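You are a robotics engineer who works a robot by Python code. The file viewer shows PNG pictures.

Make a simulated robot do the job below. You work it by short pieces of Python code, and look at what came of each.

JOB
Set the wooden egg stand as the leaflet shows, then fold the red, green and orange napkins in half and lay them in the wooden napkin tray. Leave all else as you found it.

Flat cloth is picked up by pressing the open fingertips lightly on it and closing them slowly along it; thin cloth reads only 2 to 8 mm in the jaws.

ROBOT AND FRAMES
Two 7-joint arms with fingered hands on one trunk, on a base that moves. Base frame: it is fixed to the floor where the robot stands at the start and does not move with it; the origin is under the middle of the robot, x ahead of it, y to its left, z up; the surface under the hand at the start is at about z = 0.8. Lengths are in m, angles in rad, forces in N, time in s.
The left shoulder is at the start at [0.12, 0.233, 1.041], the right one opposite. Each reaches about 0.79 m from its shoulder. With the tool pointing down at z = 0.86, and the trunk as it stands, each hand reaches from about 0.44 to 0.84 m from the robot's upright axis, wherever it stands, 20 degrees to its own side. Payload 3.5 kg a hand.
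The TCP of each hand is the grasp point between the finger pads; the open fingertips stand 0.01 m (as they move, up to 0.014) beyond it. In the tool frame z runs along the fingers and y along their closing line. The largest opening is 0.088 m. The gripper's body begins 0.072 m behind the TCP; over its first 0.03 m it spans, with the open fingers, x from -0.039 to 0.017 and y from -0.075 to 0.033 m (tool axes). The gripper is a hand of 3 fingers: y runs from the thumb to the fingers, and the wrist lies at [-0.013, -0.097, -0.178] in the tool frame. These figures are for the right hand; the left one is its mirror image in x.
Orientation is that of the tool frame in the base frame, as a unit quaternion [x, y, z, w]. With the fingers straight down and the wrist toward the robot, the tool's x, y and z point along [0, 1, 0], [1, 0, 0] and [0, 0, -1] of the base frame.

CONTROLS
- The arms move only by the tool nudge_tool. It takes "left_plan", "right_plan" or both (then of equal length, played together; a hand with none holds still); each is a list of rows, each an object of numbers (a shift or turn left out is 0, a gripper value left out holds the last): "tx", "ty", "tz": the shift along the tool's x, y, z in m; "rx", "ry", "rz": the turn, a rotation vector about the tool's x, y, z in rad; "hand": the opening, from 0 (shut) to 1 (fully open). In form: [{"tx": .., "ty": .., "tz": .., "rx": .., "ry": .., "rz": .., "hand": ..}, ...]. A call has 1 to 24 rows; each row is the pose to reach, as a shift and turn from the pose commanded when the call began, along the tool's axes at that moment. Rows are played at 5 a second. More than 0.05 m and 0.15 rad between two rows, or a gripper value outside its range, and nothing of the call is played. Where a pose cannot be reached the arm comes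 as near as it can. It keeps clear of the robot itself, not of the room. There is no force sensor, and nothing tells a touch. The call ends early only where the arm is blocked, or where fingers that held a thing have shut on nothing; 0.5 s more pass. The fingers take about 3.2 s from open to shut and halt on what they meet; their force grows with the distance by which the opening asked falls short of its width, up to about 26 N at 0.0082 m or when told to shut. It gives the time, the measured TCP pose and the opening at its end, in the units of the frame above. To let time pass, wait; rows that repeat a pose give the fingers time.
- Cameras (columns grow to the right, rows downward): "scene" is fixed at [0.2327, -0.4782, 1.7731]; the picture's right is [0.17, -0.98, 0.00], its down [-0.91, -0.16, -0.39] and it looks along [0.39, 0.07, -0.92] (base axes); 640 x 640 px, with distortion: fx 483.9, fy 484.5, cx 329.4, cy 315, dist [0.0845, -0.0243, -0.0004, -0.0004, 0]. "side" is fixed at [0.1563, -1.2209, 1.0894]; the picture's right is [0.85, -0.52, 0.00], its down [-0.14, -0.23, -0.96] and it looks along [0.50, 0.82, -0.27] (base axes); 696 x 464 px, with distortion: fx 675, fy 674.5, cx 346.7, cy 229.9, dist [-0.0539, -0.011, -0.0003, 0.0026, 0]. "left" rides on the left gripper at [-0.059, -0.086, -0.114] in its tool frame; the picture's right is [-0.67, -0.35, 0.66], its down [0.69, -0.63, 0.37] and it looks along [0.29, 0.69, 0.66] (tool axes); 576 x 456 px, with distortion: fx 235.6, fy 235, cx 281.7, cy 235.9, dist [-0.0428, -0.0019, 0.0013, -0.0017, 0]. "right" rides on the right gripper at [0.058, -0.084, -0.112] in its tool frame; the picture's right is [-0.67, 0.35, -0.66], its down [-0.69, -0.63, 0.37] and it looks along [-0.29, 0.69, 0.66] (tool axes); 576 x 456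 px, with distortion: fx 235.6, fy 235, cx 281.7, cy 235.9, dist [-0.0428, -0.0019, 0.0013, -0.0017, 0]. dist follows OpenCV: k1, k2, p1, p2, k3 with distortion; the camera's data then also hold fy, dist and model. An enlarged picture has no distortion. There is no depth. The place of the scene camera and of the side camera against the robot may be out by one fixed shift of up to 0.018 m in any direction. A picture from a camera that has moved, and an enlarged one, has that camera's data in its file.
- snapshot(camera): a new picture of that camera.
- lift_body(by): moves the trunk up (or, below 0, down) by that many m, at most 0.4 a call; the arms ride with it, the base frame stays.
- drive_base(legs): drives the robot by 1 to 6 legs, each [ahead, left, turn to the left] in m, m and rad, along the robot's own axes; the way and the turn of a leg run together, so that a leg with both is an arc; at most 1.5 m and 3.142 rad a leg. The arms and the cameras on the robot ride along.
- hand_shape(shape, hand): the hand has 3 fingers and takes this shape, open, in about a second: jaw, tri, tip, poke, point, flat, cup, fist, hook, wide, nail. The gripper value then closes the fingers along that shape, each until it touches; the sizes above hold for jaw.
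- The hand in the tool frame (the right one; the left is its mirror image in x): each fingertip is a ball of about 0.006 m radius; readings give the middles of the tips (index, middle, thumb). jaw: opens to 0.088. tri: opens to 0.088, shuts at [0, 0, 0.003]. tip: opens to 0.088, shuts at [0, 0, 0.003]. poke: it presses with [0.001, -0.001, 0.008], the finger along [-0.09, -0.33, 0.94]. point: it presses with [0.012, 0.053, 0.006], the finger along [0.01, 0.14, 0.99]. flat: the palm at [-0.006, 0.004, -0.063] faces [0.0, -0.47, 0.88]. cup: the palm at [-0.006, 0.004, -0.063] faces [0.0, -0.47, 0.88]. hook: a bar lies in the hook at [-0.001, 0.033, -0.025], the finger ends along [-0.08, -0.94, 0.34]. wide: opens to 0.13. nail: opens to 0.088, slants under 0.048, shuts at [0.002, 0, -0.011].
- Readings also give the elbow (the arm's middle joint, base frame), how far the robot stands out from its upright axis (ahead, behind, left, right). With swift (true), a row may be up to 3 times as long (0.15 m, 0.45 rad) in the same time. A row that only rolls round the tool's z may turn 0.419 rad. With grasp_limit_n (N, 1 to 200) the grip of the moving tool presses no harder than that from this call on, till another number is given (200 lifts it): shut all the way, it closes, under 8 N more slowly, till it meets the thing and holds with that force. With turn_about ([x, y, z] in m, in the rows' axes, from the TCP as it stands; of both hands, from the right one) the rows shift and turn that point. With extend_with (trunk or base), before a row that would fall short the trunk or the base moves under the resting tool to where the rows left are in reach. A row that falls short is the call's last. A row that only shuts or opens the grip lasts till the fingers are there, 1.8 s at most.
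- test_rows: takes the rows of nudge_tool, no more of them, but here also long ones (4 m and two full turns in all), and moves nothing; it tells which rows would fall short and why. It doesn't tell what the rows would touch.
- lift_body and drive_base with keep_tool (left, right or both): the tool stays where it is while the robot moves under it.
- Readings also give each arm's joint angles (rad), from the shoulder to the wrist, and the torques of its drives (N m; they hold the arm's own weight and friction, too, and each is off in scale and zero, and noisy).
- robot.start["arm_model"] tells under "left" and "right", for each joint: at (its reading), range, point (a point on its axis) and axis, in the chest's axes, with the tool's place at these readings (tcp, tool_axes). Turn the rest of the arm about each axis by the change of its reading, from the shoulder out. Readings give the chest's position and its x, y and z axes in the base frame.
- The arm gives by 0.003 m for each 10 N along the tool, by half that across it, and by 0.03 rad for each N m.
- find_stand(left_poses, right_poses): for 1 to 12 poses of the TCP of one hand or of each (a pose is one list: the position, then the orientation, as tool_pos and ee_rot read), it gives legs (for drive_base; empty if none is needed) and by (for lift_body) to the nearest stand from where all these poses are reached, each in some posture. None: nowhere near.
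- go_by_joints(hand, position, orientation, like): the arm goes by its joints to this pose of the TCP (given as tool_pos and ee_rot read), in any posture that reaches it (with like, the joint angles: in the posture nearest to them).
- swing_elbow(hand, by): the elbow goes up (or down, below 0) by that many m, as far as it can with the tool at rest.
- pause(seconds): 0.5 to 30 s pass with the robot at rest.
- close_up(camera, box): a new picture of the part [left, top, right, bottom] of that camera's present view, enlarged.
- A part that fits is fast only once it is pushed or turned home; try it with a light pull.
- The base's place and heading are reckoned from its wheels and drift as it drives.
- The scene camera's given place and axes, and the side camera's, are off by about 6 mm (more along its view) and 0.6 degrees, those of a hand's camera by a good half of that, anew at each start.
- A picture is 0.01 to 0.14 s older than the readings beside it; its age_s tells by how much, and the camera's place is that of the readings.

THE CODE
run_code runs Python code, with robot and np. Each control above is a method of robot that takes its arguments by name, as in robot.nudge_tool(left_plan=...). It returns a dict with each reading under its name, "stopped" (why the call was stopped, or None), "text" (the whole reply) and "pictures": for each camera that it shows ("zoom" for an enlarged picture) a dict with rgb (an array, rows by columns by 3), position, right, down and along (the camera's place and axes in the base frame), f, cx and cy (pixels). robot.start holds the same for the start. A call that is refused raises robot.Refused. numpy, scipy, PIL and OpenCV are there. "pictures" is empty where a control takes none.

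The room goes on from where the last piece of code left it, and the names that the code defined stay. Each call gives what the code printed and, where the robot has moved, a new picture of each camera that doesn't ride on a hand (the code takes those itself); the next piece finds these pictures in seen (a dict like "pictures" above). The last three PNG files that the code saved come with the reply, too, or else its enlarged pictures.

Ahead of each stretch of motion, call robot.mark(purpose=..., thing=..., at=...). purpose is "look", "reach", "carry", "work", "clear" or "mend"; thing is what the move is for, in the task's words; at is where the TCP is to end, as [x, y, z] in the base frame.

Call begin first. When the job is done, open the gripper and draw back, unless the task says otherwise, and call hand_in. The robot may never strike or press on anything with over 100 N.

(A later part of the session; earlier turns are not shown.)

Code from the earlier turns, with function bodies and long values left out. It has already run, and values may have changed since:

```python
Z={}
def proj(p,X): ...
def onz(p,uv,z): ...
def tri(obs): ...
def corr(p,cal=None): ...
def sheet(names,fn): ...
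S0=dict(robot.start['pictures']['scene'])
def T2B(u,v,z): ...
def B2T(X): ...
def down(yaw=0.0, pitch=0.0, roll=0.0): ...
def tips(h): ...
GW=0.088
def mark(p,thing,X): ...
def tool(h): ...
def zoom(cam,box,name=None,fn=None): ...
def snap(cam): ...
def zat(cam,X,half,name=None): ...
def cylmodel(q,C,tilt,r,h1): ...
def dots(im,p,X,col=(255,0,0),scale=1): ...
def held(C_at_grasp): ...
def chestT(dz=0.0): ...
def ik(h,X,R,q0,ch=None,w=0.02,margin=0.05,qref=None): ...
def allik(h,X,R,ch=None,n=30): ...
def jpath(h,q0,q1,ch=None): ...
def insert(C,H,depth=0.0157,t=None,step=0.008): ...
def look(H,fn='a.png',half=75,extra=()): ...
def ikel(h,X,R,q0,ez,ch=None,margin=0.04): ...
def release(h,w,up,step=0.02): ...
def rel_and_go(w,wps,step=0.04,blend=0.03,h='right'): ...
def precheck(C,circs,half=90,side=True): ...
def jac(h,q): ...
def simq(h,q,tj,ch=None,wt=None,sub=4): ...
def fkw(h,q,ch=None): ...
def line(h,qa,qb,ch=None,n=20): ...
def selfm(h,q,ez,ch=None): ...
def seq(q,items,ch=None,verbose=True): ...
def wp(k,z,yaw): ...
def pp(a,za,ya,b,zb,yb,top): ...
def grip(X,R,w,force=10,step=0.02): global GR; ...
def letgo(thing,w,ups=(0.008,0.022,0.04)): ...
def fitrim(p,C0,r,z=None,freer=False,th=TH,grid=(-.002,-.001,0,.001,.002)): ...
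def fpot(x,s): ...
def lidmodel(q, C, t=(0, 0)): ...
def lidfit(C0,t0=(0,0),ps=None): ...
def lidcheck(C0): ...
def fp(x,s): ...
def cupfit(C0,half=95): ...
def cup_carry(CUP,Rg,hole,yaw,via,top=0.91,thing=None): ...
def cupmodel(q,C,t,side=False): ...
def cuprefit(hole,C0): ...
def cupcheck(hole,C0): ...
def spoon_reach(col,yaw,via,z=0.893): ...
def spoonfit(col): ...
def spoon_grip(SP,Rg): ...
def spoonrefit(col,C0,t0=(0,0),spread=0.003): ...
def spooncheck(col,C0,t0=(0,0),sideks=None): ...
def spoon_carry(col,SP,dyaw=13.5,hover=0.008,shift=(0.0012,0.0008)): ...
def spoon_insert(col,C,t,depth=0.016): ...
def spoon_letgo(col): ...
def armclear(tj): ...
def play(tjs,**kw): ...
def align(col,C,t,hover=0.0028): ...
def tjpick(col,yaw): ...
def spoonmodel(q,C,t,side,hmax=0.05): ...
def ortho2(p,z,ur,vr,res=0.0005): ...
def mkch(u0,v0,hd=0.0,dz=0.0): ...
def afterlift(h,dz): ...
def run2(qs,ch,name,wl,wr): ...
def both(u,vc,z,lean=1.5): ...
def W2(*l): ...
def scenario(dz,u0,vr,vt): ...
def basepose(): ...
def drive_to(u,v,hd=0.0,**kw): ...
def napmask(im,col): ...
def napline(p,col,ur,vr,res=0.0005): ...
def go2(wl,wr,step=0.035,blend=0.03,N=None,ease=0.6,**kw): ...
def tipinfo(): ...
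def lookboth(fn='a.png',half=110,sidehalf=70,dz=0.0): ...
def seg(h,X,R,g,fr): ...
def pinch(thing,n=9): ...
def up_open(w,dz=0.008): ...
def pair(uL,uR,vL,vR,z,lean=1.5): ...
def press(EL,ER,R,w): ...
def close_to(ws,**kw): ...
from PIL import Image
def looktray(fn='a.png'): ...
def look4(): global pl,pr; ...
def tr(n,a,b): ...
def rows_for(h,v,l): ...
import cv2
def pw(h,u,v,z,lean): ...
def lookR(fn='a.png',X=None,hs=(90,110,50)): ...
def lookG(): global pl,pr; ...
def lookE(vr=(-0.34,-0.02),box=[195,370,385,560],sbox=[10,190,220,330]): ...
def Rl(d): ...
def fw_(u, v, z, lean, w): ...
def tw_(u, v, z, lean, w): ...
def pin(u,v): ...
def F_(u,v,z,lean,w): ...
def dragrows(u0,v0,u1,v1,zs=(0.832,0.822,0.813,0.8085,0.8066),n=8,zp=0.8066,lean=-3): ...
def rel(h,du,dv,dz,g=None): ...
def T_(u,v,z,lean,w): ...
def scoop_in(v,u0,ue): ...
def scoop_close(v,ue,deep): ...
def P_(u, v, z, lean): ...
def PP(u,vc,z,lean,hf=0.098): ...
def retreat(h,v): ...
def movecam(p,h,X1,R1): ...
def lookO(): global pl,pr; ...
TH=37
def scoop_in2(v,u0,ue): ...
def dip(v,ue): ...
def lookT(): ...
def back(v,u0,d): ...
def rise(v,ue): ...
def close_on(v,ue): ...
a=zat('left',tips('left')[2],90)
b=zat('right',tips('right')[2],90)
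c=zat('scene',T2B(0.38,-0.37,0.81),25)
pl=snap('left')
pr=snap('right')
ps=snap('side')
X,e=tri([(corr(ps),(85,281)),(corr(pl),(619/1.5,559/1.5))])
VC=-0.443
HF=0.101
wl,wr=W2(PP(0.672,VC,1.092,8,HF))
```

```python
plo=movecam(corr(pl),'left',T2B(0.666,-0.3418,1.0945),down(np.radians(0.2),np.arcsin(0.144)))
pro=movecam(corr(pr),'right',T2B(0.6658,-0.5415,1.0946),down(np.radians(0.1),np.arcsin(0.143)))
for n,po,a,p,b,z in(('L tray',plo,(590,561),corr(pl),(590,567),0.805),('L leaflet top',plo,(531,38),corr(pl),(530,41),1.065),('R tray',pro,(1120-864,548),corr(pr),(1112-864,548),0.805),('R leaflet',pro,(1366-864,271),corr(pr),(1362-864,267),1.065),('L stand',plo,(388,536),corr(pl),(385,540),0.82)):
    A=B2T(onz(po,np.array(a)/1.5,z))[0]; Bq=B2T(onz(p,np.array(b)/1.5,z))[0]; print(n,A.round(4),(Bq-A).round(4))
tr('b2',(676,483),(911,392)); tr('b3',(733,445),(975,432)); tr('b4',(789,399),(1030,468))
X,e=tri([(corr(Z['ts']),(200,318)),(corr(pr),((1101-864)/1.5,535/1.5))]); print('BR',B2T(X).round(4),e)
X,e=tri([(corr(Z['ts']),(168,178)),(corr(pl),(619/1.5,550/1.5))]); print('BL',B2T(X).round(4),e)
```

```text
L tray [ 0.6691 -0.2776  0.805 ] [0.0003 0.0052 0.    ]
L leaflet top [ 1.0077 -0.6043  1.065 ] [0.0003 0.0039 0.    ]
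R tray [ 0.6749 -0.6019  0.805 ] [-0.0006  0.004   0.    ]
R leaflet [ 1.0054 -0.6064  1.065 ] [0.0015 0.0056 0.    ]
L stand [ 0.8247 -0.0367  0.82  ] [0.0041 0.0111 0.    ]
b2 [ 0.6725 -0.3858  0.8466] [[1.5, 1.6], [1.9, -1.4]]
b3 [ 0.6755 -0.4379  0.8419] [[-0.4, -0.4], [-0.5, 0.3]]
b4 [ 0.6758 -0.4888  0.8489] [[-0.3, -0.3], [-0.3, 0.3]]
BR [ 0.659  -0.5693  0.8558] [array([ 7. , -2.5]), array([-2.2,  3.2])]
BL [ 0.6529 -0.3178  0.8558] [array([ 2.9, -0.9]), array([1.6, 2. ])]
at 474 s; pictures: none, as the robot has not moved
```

```python
VC=-0.436
wl,wr=W2(PP(0.688,VC-0.002,1.075,8,HF),PP(0.695,VC,1.058,8,HF),PP(0.718,VC,1.042,8,HF),PP(0.755,VC,1.008,9,HF),PP(0.826,VC,0.934,12,HF))
mark('work','orange napkin',wr[-1][0])
go2(wl,wr,step=0.013,blend=0.008)
look4()
c=Z['tc']; sheet([ortho2(c,0.815,(0.64,0.86),(-0.64,-0.25),0.0005),zoom('side',[280,220,560,440])['rgb']],'a.png')
```

```text
arm to spoon tops 0.532
left uvz [ 0.825  -0.3363  0.9377] yaw -0.1 tilt [ 0.208 -0.006 -0.978] w 0.0 q [ 1.86  0.36 -1.02  0.73  1.15 -1.3   1.19] elbow [ 0.457 -0.155  1.052]
right uvz [ 0.8263 -0.5375  0.9376] yaw -0.2 tilt [ 0.213 -0.003 -0.977] w 0.0 q [ 1.64  0.76 -0.87  1.08  1.2  -1.33  1.04] elbow [ 0.445 -0.686  1.028]
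stopped None t 480.3
[(460, 696, 3), (640, 640, 3)]
[(684, 864, 3), (684, 864, 3)]
[(440, 780, 3), (460, 696, 3)]
at 481 s; pictures: scene, side, b.png, a.png
```

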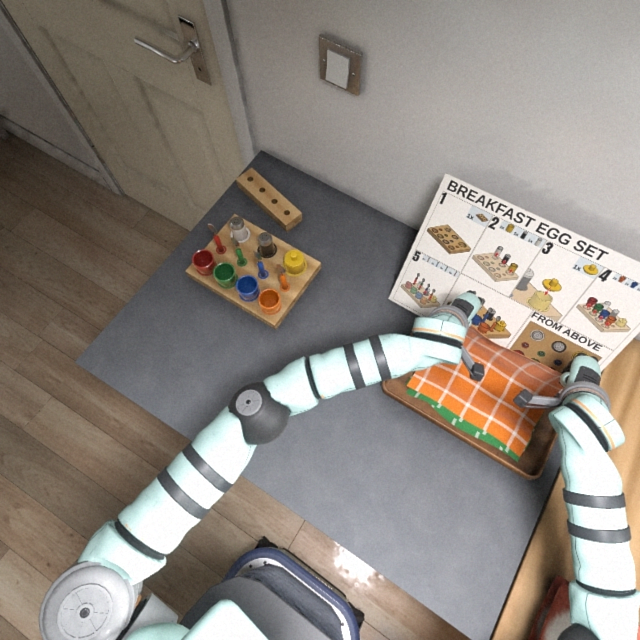

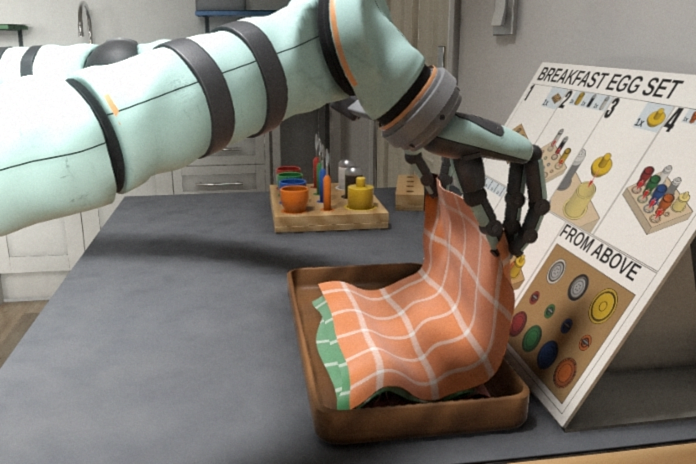

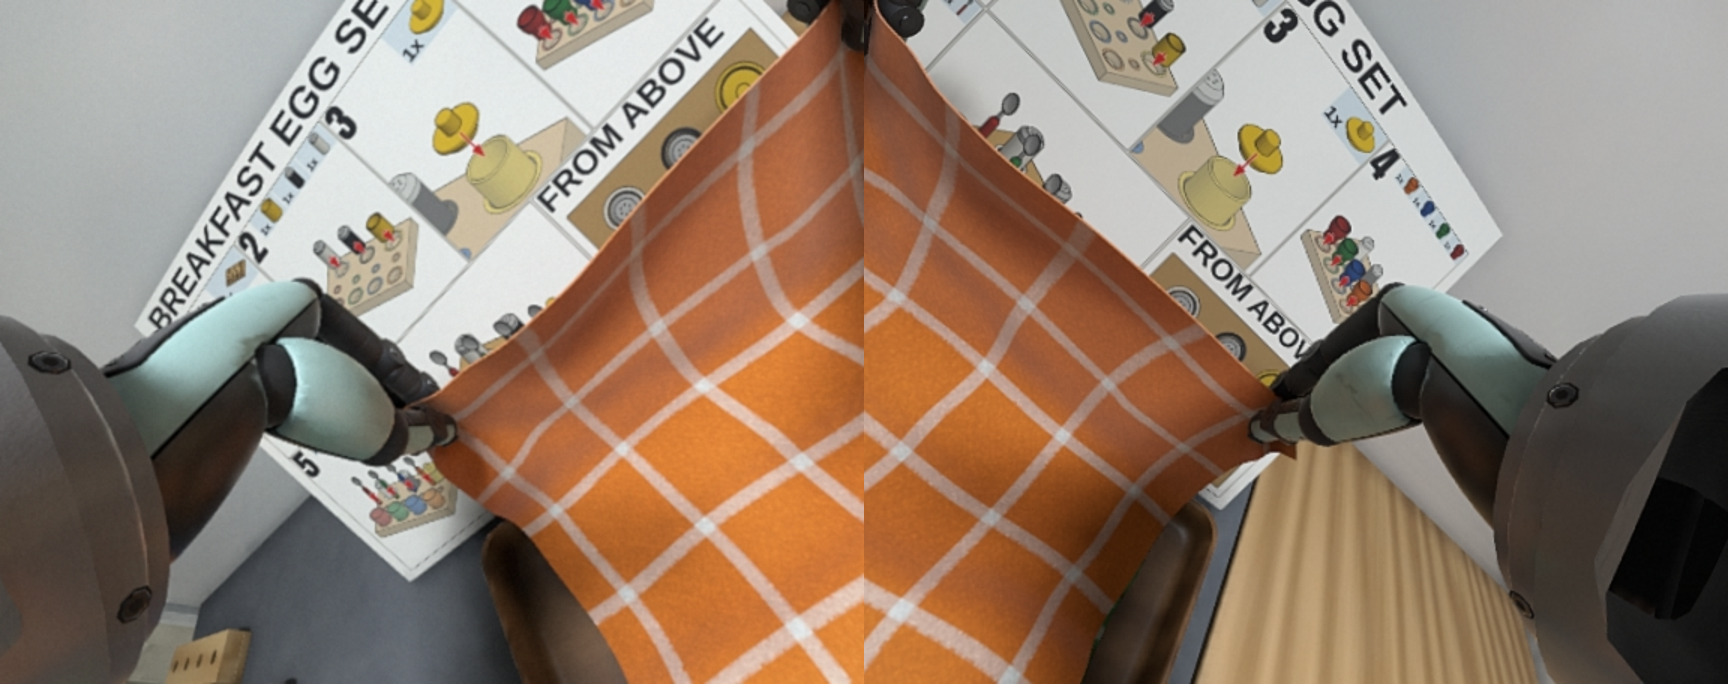

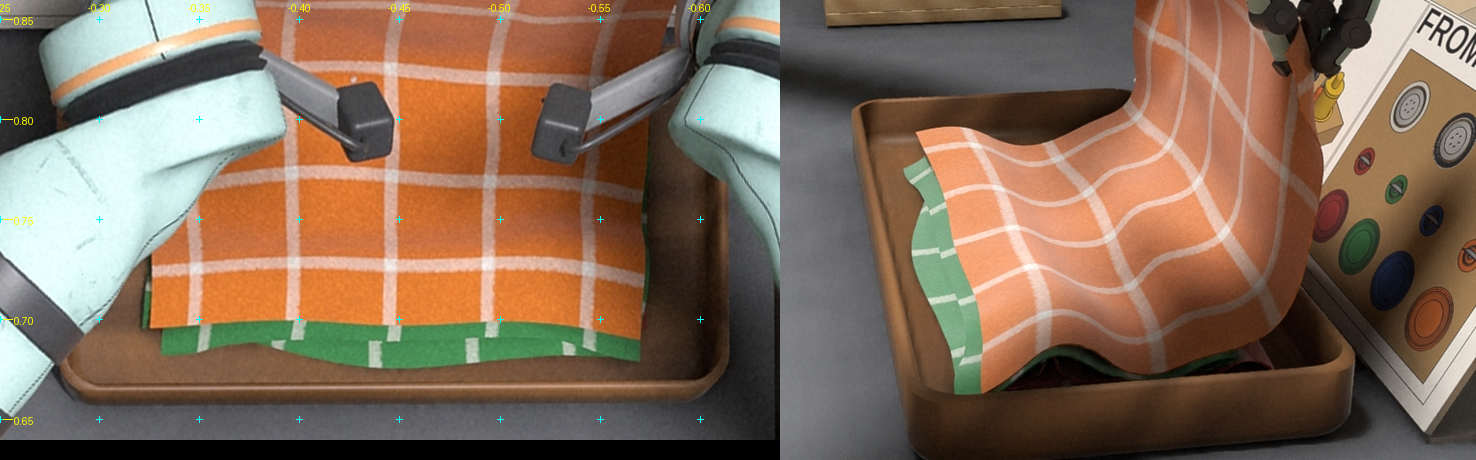

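```python
wl,wr=W2(PP(0.817,VC,0.915,14,HF),PP(0.778,VC,0.893,18,HF),PP(0.742,VC,0.866,23,HF),PP(0.722,VC,0.850,27,HF))
go2(wl,wr,step=0.014,blend=0.01)
look4()
c=Z['tc']; sheet([ortho2(c,0.82,(0.64,0.86),(-0.64,-0.25),0.0005),zoom('side',[290,260,540,440])['rgb']],'a.png')
```

```text
arm to spoon tops 0.527
left uvz [ 0.7179 -0.3344  0.8535] yaw -0.1 tilt [ 0.452  0.    -0.892] w 0.0 q [ 1.52  0.61 -1.16  1.63  0.72 -1.6   1.9 ] elbow [ 0.443 -0.053  0.97 ]
right uvz [ 0.7196 -0.5374  0.8536] yaw 0.1 tilt [ 0.452  0.001 -0.892] w 0.0 q [ 1.21  1.   -0.88  1.85  0.67 -1.34  1.6 ] elbow [ 0.377 -0.779  0.952]
stopped None t 484.5
[(460, 696, 3), (640, 640, 3)]
[(684, 864, 3), (684, 864, 3)]
[(440, 780, 3), (460, 696, 3)]
at 485 s; pictures: scene, side, b.png, a.png
```

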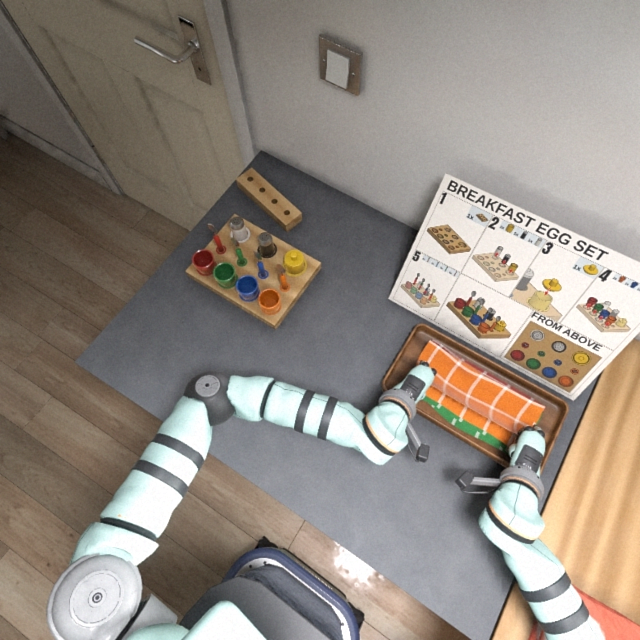

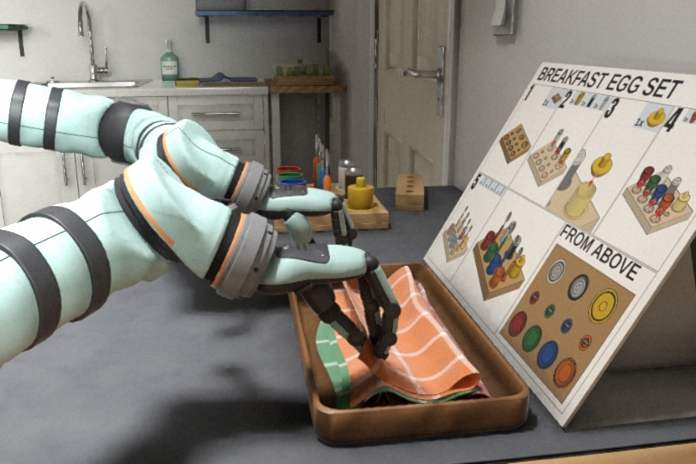

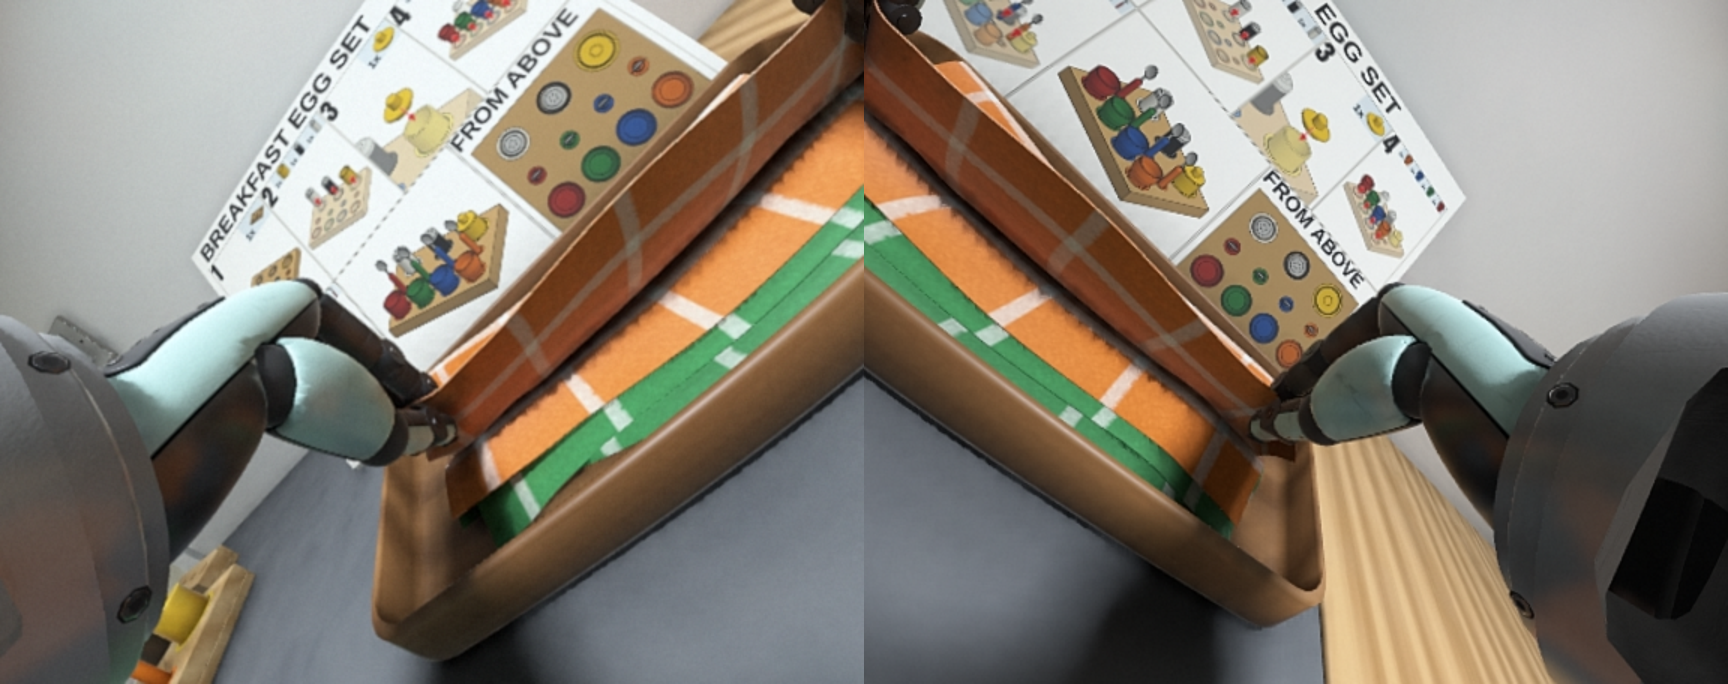

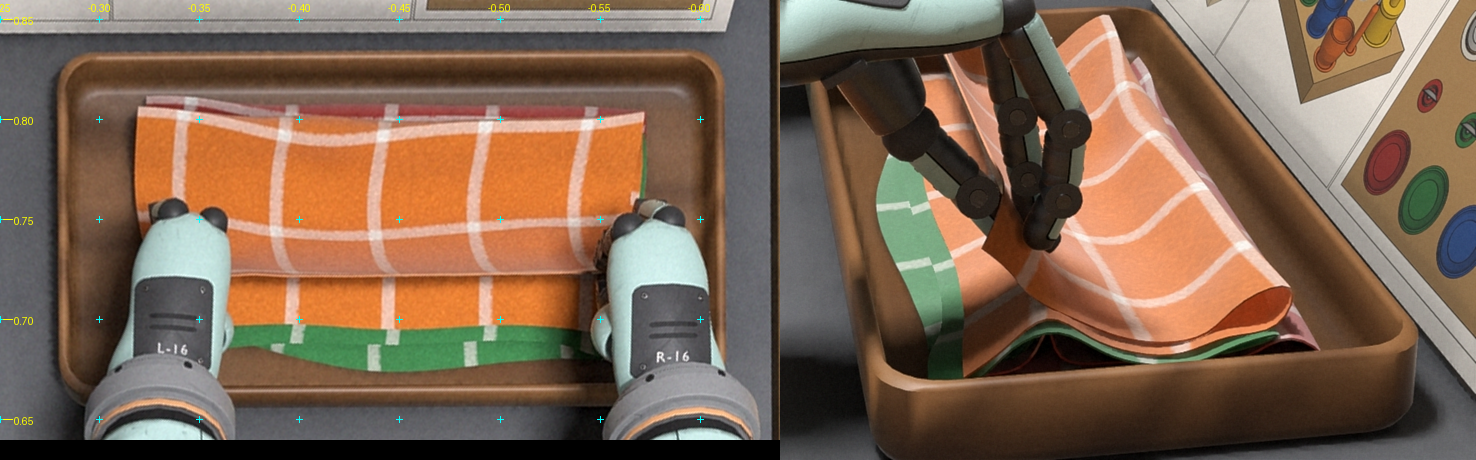

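```python
wl,wr=W2(PP(0.7205,VC-0.006,0.846,30,HF))
go2(wl,wr,step=0.005)
mark('clear','orange napkin',T2B(0.69,VC-HF,0.89))
play({h:[tool(h)+(0.024/GW,)]*2 for h in('left','right')}); tipinfo()
look4()
c=Z['tc']; sheet([ortho2(c,0.82,(0.64,0.86),(-0.64,-0.25),0.0005),zoom('side',[280,260,530,440])['rgb']],'a.png')
```

```text
arm to spoon tops 0.543
left uvz [ 0.7207 -0.3415  0.8486] yaw -0.2 tilt [ 0.501  0.005 -0.865] w 0.0 q [ 1.51  0.58 -1.18  1.61  0.63 -1.6   1.93] elbow [ 0.443 -0.06   0.963]
right uvz [ 0.7182 -0.5426  0.8491] yaw -0.0 tilt [ 0.498  0.001 -0.867] w 0.0 q [ 1.16  1.01 -0.87  1.87  0.57 -1.31  1.63] elbow [ 0.37  -0.785  0.945]
stopped None t 486.3
arm to spoon tops 0.548
left uvz [ 0.7206 -0.3415  0.8486] yaw -0.2 tilt [ 0.501  0.005 -0.865] w 0.0239 q [ 1.51  0.58 -1.18  1.62  0.63 -1.6   1.93] elbow [ 0.443 -0.06   0.963]
right uvz [ 0.7181 -0.5426  0.8491] yaw -0.0 tilt [ 0.498  0.001 -0.867] w 0.0241 q [ 1.16  1.01 -0.87  1.87  0.58 -1.31  1.63] elbow [ 0.37  -0.785  0.945]
stopped None t 488.1
left [[0.737, -0.3466, 0.8552], [0.7384, -0.3323, 0.8541], [0.7054, -0.3417, 0.8364]] 0.0239
right [[0.7352, -0.5382, 0.8552], [0.735, -0.5525, 0.8557], [0.7029, -0.5418, 0.8369]] 0.0241
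[(460, 696, 3), (640, 640, 3)]
[(684, 864, 3), (684, 864, 3)]
[(440, 780, 3), (460, 696, 3)]
at 488 s; pictures: scene, side, b.png, a.png
```

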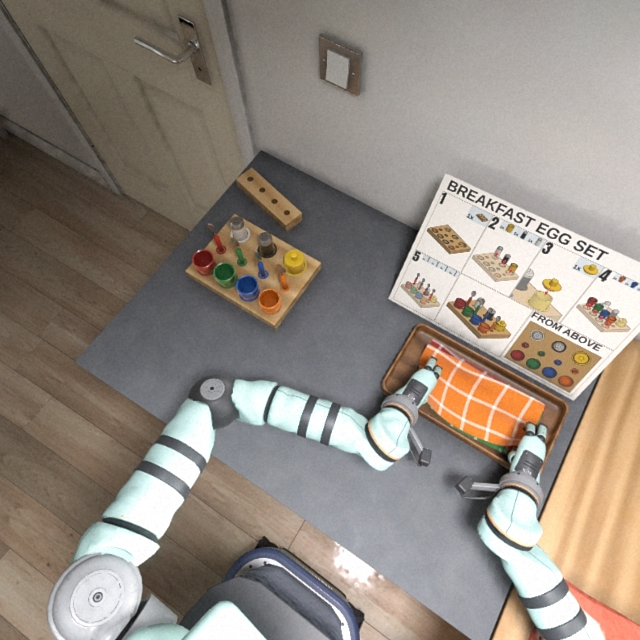

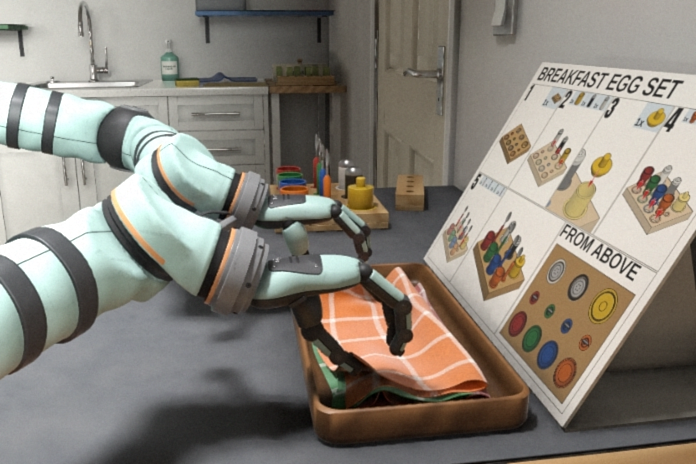

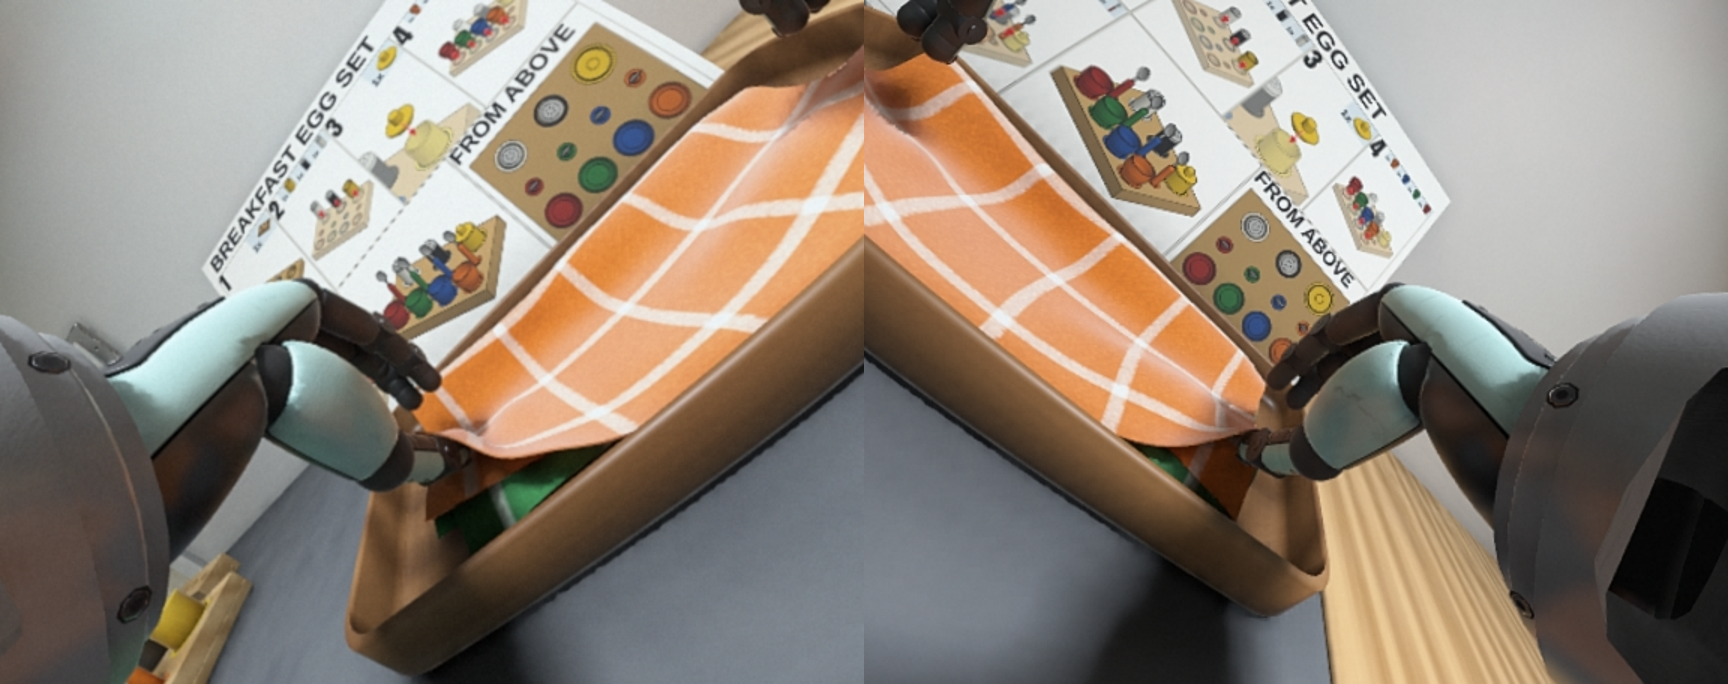

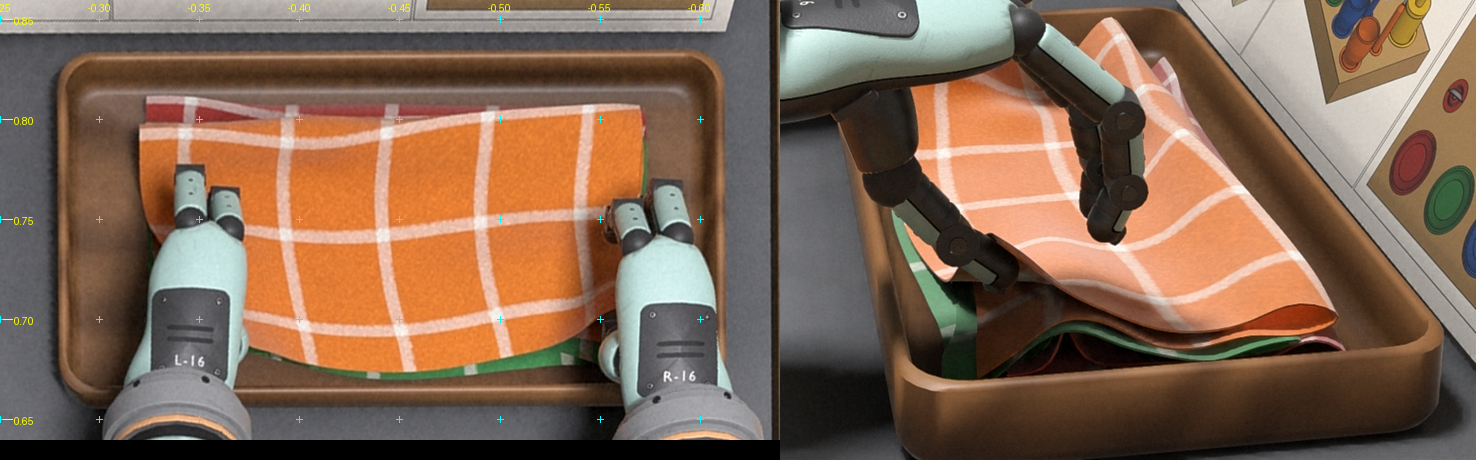

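```python
def retreat2(h,v):
    X,R=tool(h); w0=0.024
    return [(X+T2B(-0.012,0,0.001),R,w0),(X+T2B(-0.024,0,0.008),R,w0),(X+T2B(-0.05,0,0.035),Rl(24),0.034),(T2B(0.58,v,0.95),Rl(10),0.088)]
wl=retreat2('left',-0.325); wr=retreat2('right',-0.548)
mark('clear','orange napkin',wr[-1][0])
go2(wl,wr,step=0.014,blend=0.006)
look4()
c=Z['tc']; sheet([ortho2(c,0.82,(0.64,0.86),(-0.64,-0.25),0.0005),zoom('side',[280,250,540,445])['rgb']],'a.png')
```

```text
arm to spoon tops 0.549
left uvz [ 0.5809 -0.3245  0.9502] yaw -0.0 tilt [ 0.175 -0.006 -0.985] w 0.0857 q [ 1.68  0.73 -0.95  2.04  1.62 -2.28  2.26] elbow [ 0.446 -0.033  1.033]
right uvz [ 0.5804 -0.5488  0.9497] yaw 0.1 tilt [ 0.177 -0.002 -0.984] w 0.0806 q [ 1.4   1.29 -0.74  2.26  1.55 -1.86  1.83] elbow [ 0.351 -0.822  1.044]
stopped None t 492.1
[(460, 696, 3), (640, 640, 3)]
[(684, 864, 3), (684, 864, 3)]
[(440, 780, 3), (460, 696, 3)]
at 496 s; pictures: scene, side, b.png, a.png
```

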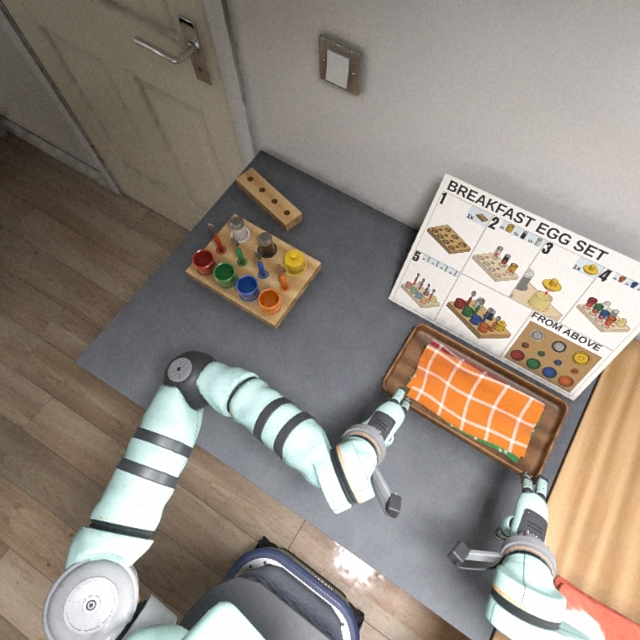

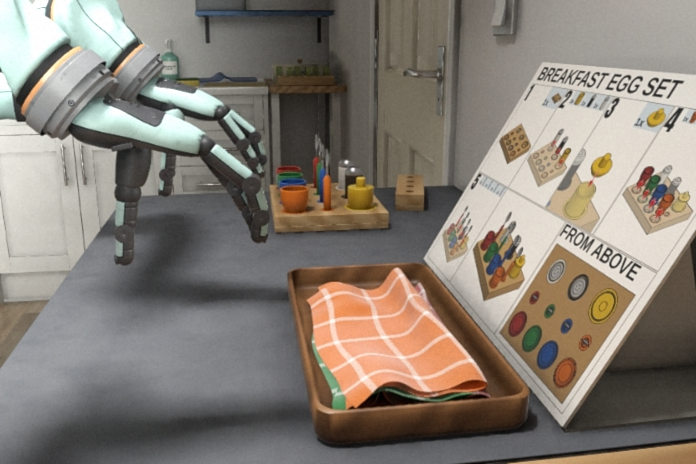

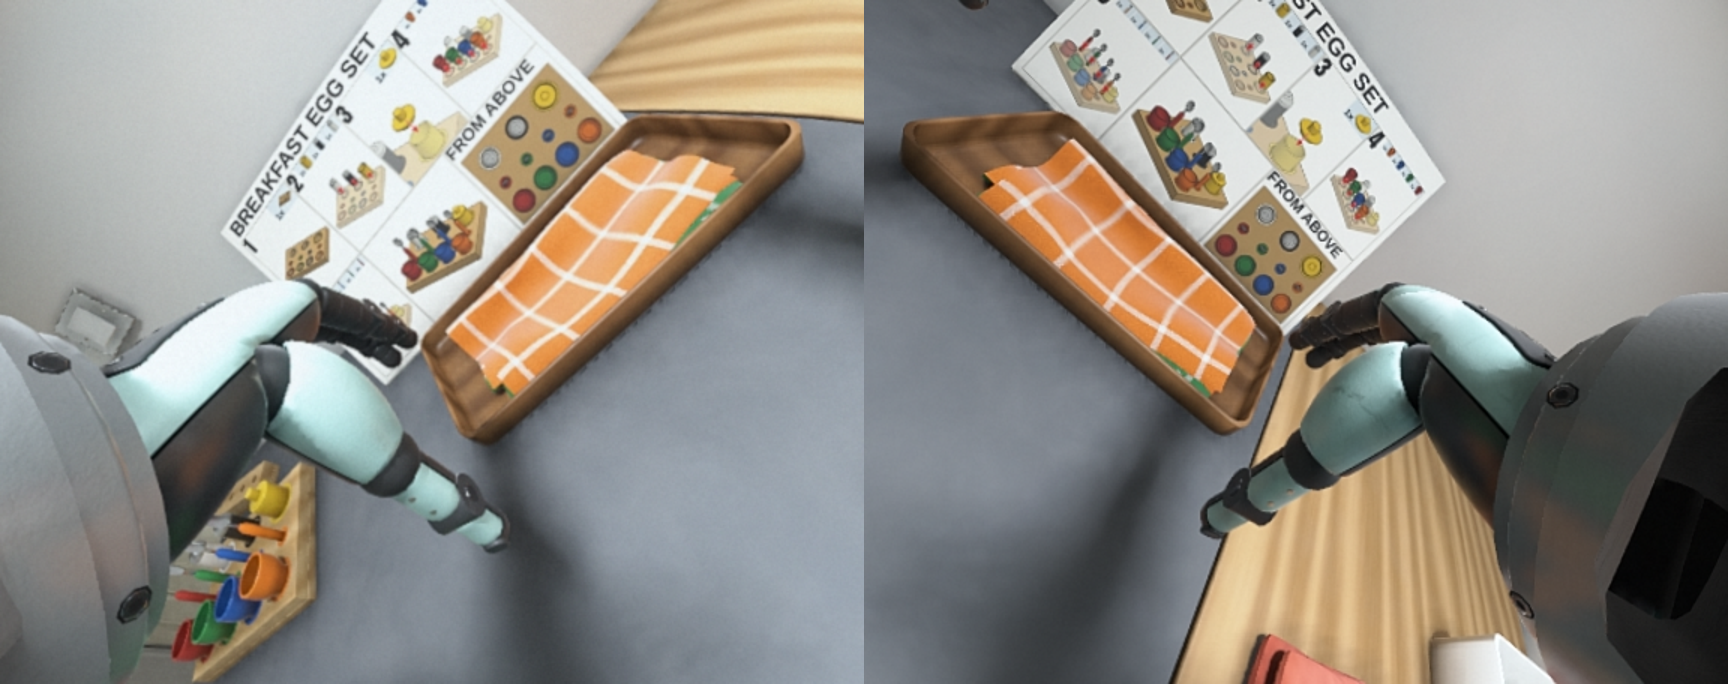

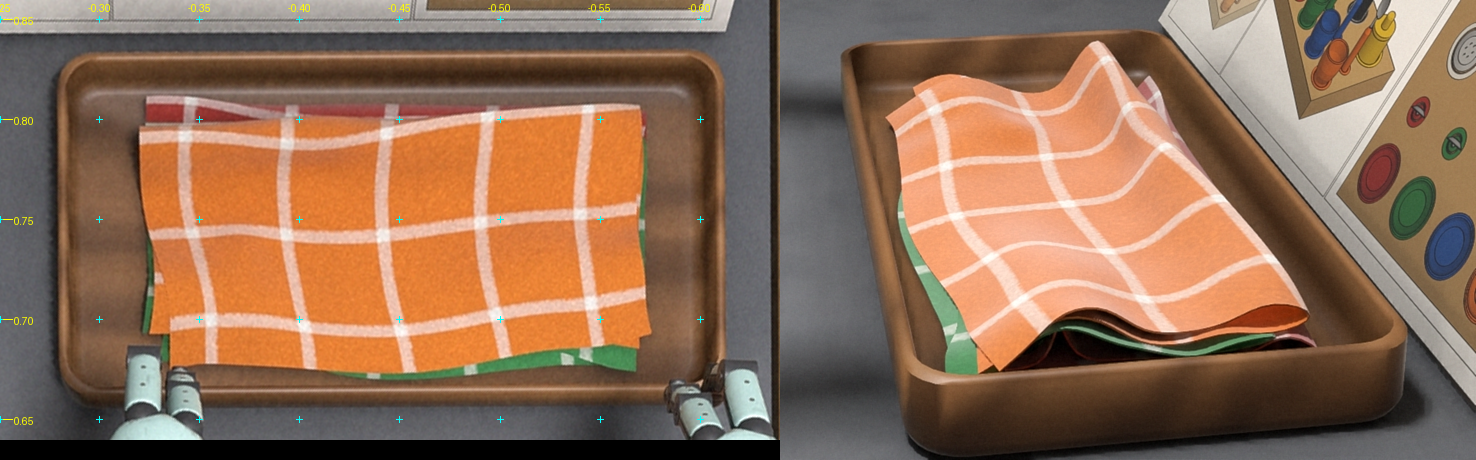

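```python
s=zoom('side',[280,250,540,445]); c=zoom('scene',[370,305,590,500])
def inv(u,v,z,p): return proj(corr(p),T2B(u,v,z))[0]
for n,(u,v),uv in(('far-left fold corner',(0.796,-0.320),(1095-780,42)),('right ridge',(0.725,-0.571),(1070-780,310)),('right fold top',(0.80,-0.569),(1290-780,305))):
    X,e=tri([(corr(s),uv),(corr(c),inv(u,v,0.82,c))]); print(n,B2T(X).round(4),np.round(e,1).tolist())
now=snap('scene'); A=S0['rgb'] if isinstance(S0,dict) else S0
d=np.abs(cv2.GaussianBlur(A.astype(float),(0,0),1.2)-cv2.GaussianBlur(now['rgb'].astype(float),(0,0),1.2)).clip(0,85)*3
sheet([A,now['rgb'],d.astype(np.uint8)],'a.png')
e1=zoom('scene',[175,195,335,345]); e2=zoom('side',[255,120,435,240]); e3=zoom('scene',[495,315,615,405])
sheet([e1['rgb'],e2['rgb'],e3['rgb']],'b.png')
```

```text
far-left fold corner [ 0.786  -0.3202  0.8385] [[3.7, -1.5], [-1.6, 2.4]]
right ridge [ 0.7211 -0.5686  0.8295] [[1.6, -0.6], [-0.5, 0.8]]
right fold top [ 0.7988 -0.5681  0.8244] [[-1.6, 0.7], [0.6, -0.7]]
[(640, 640, 3), (640, 640, 3), (640, 640, 3)]
[(640, 640, 3), (460, 696, 3), (640, 640, 3)]
at 501 s; pictures: a.png, b.png
```

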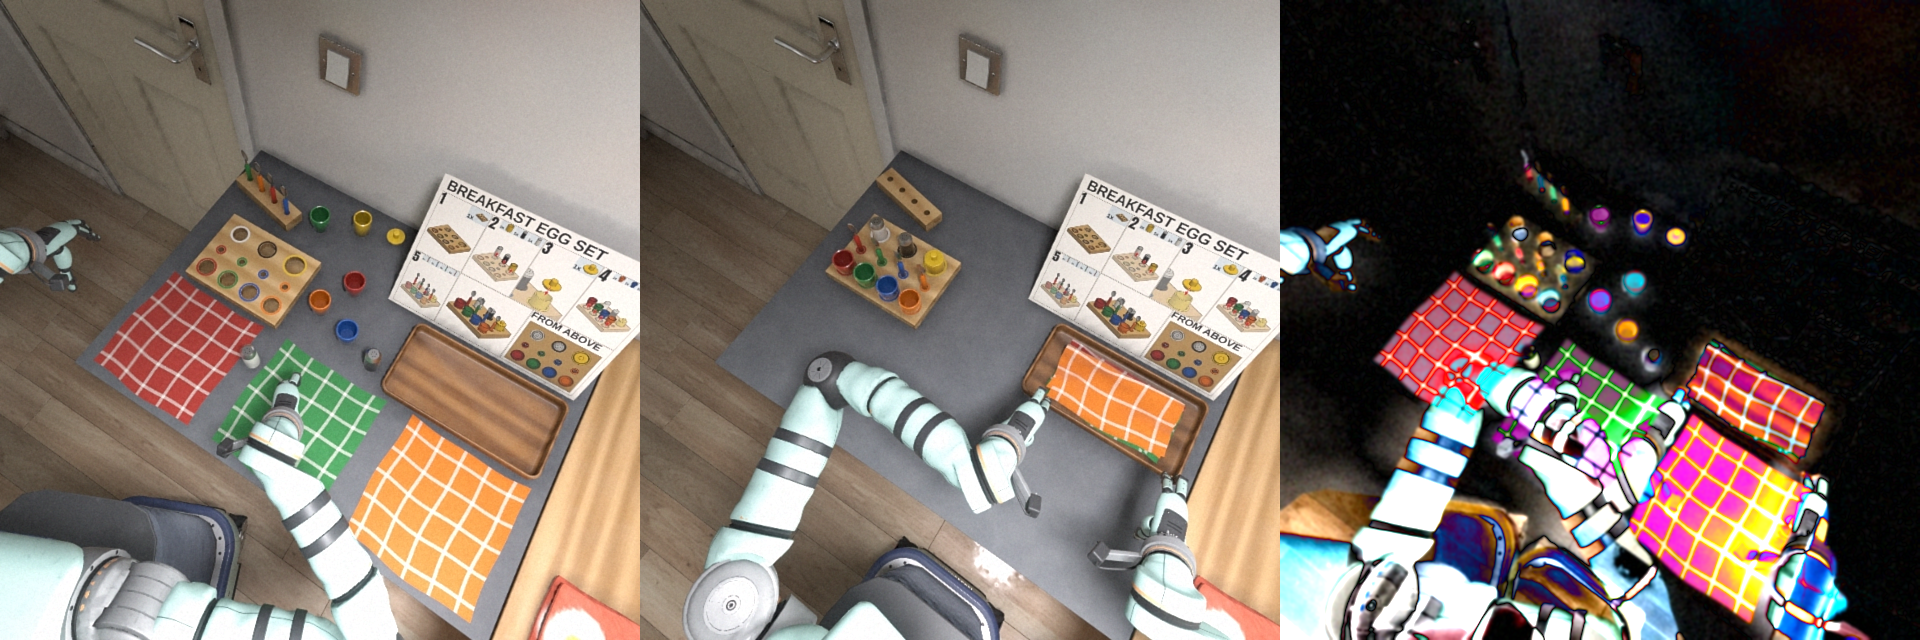

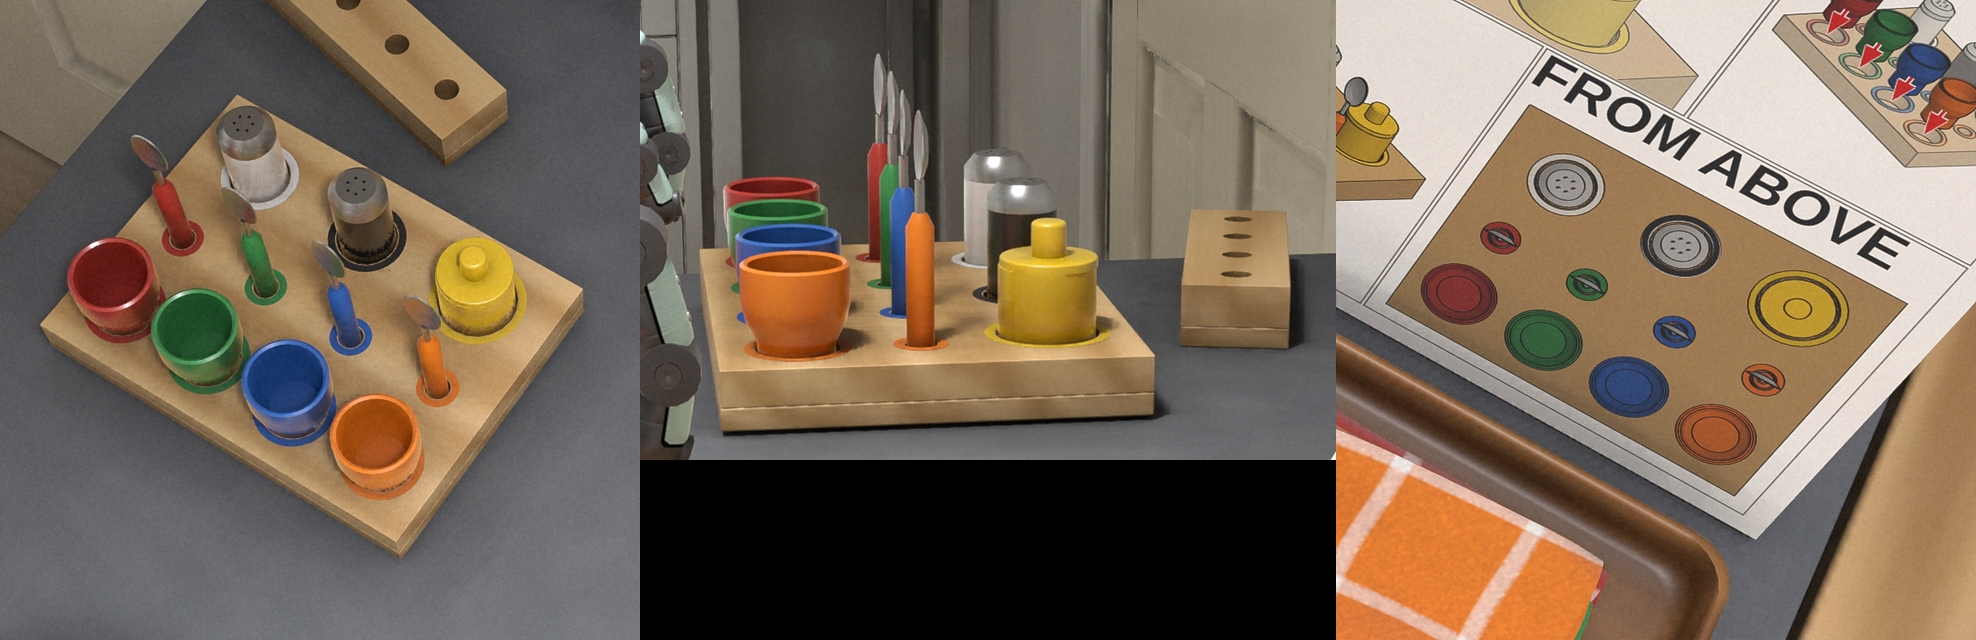

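Request:
hand_in()

```text
Handed in.
```

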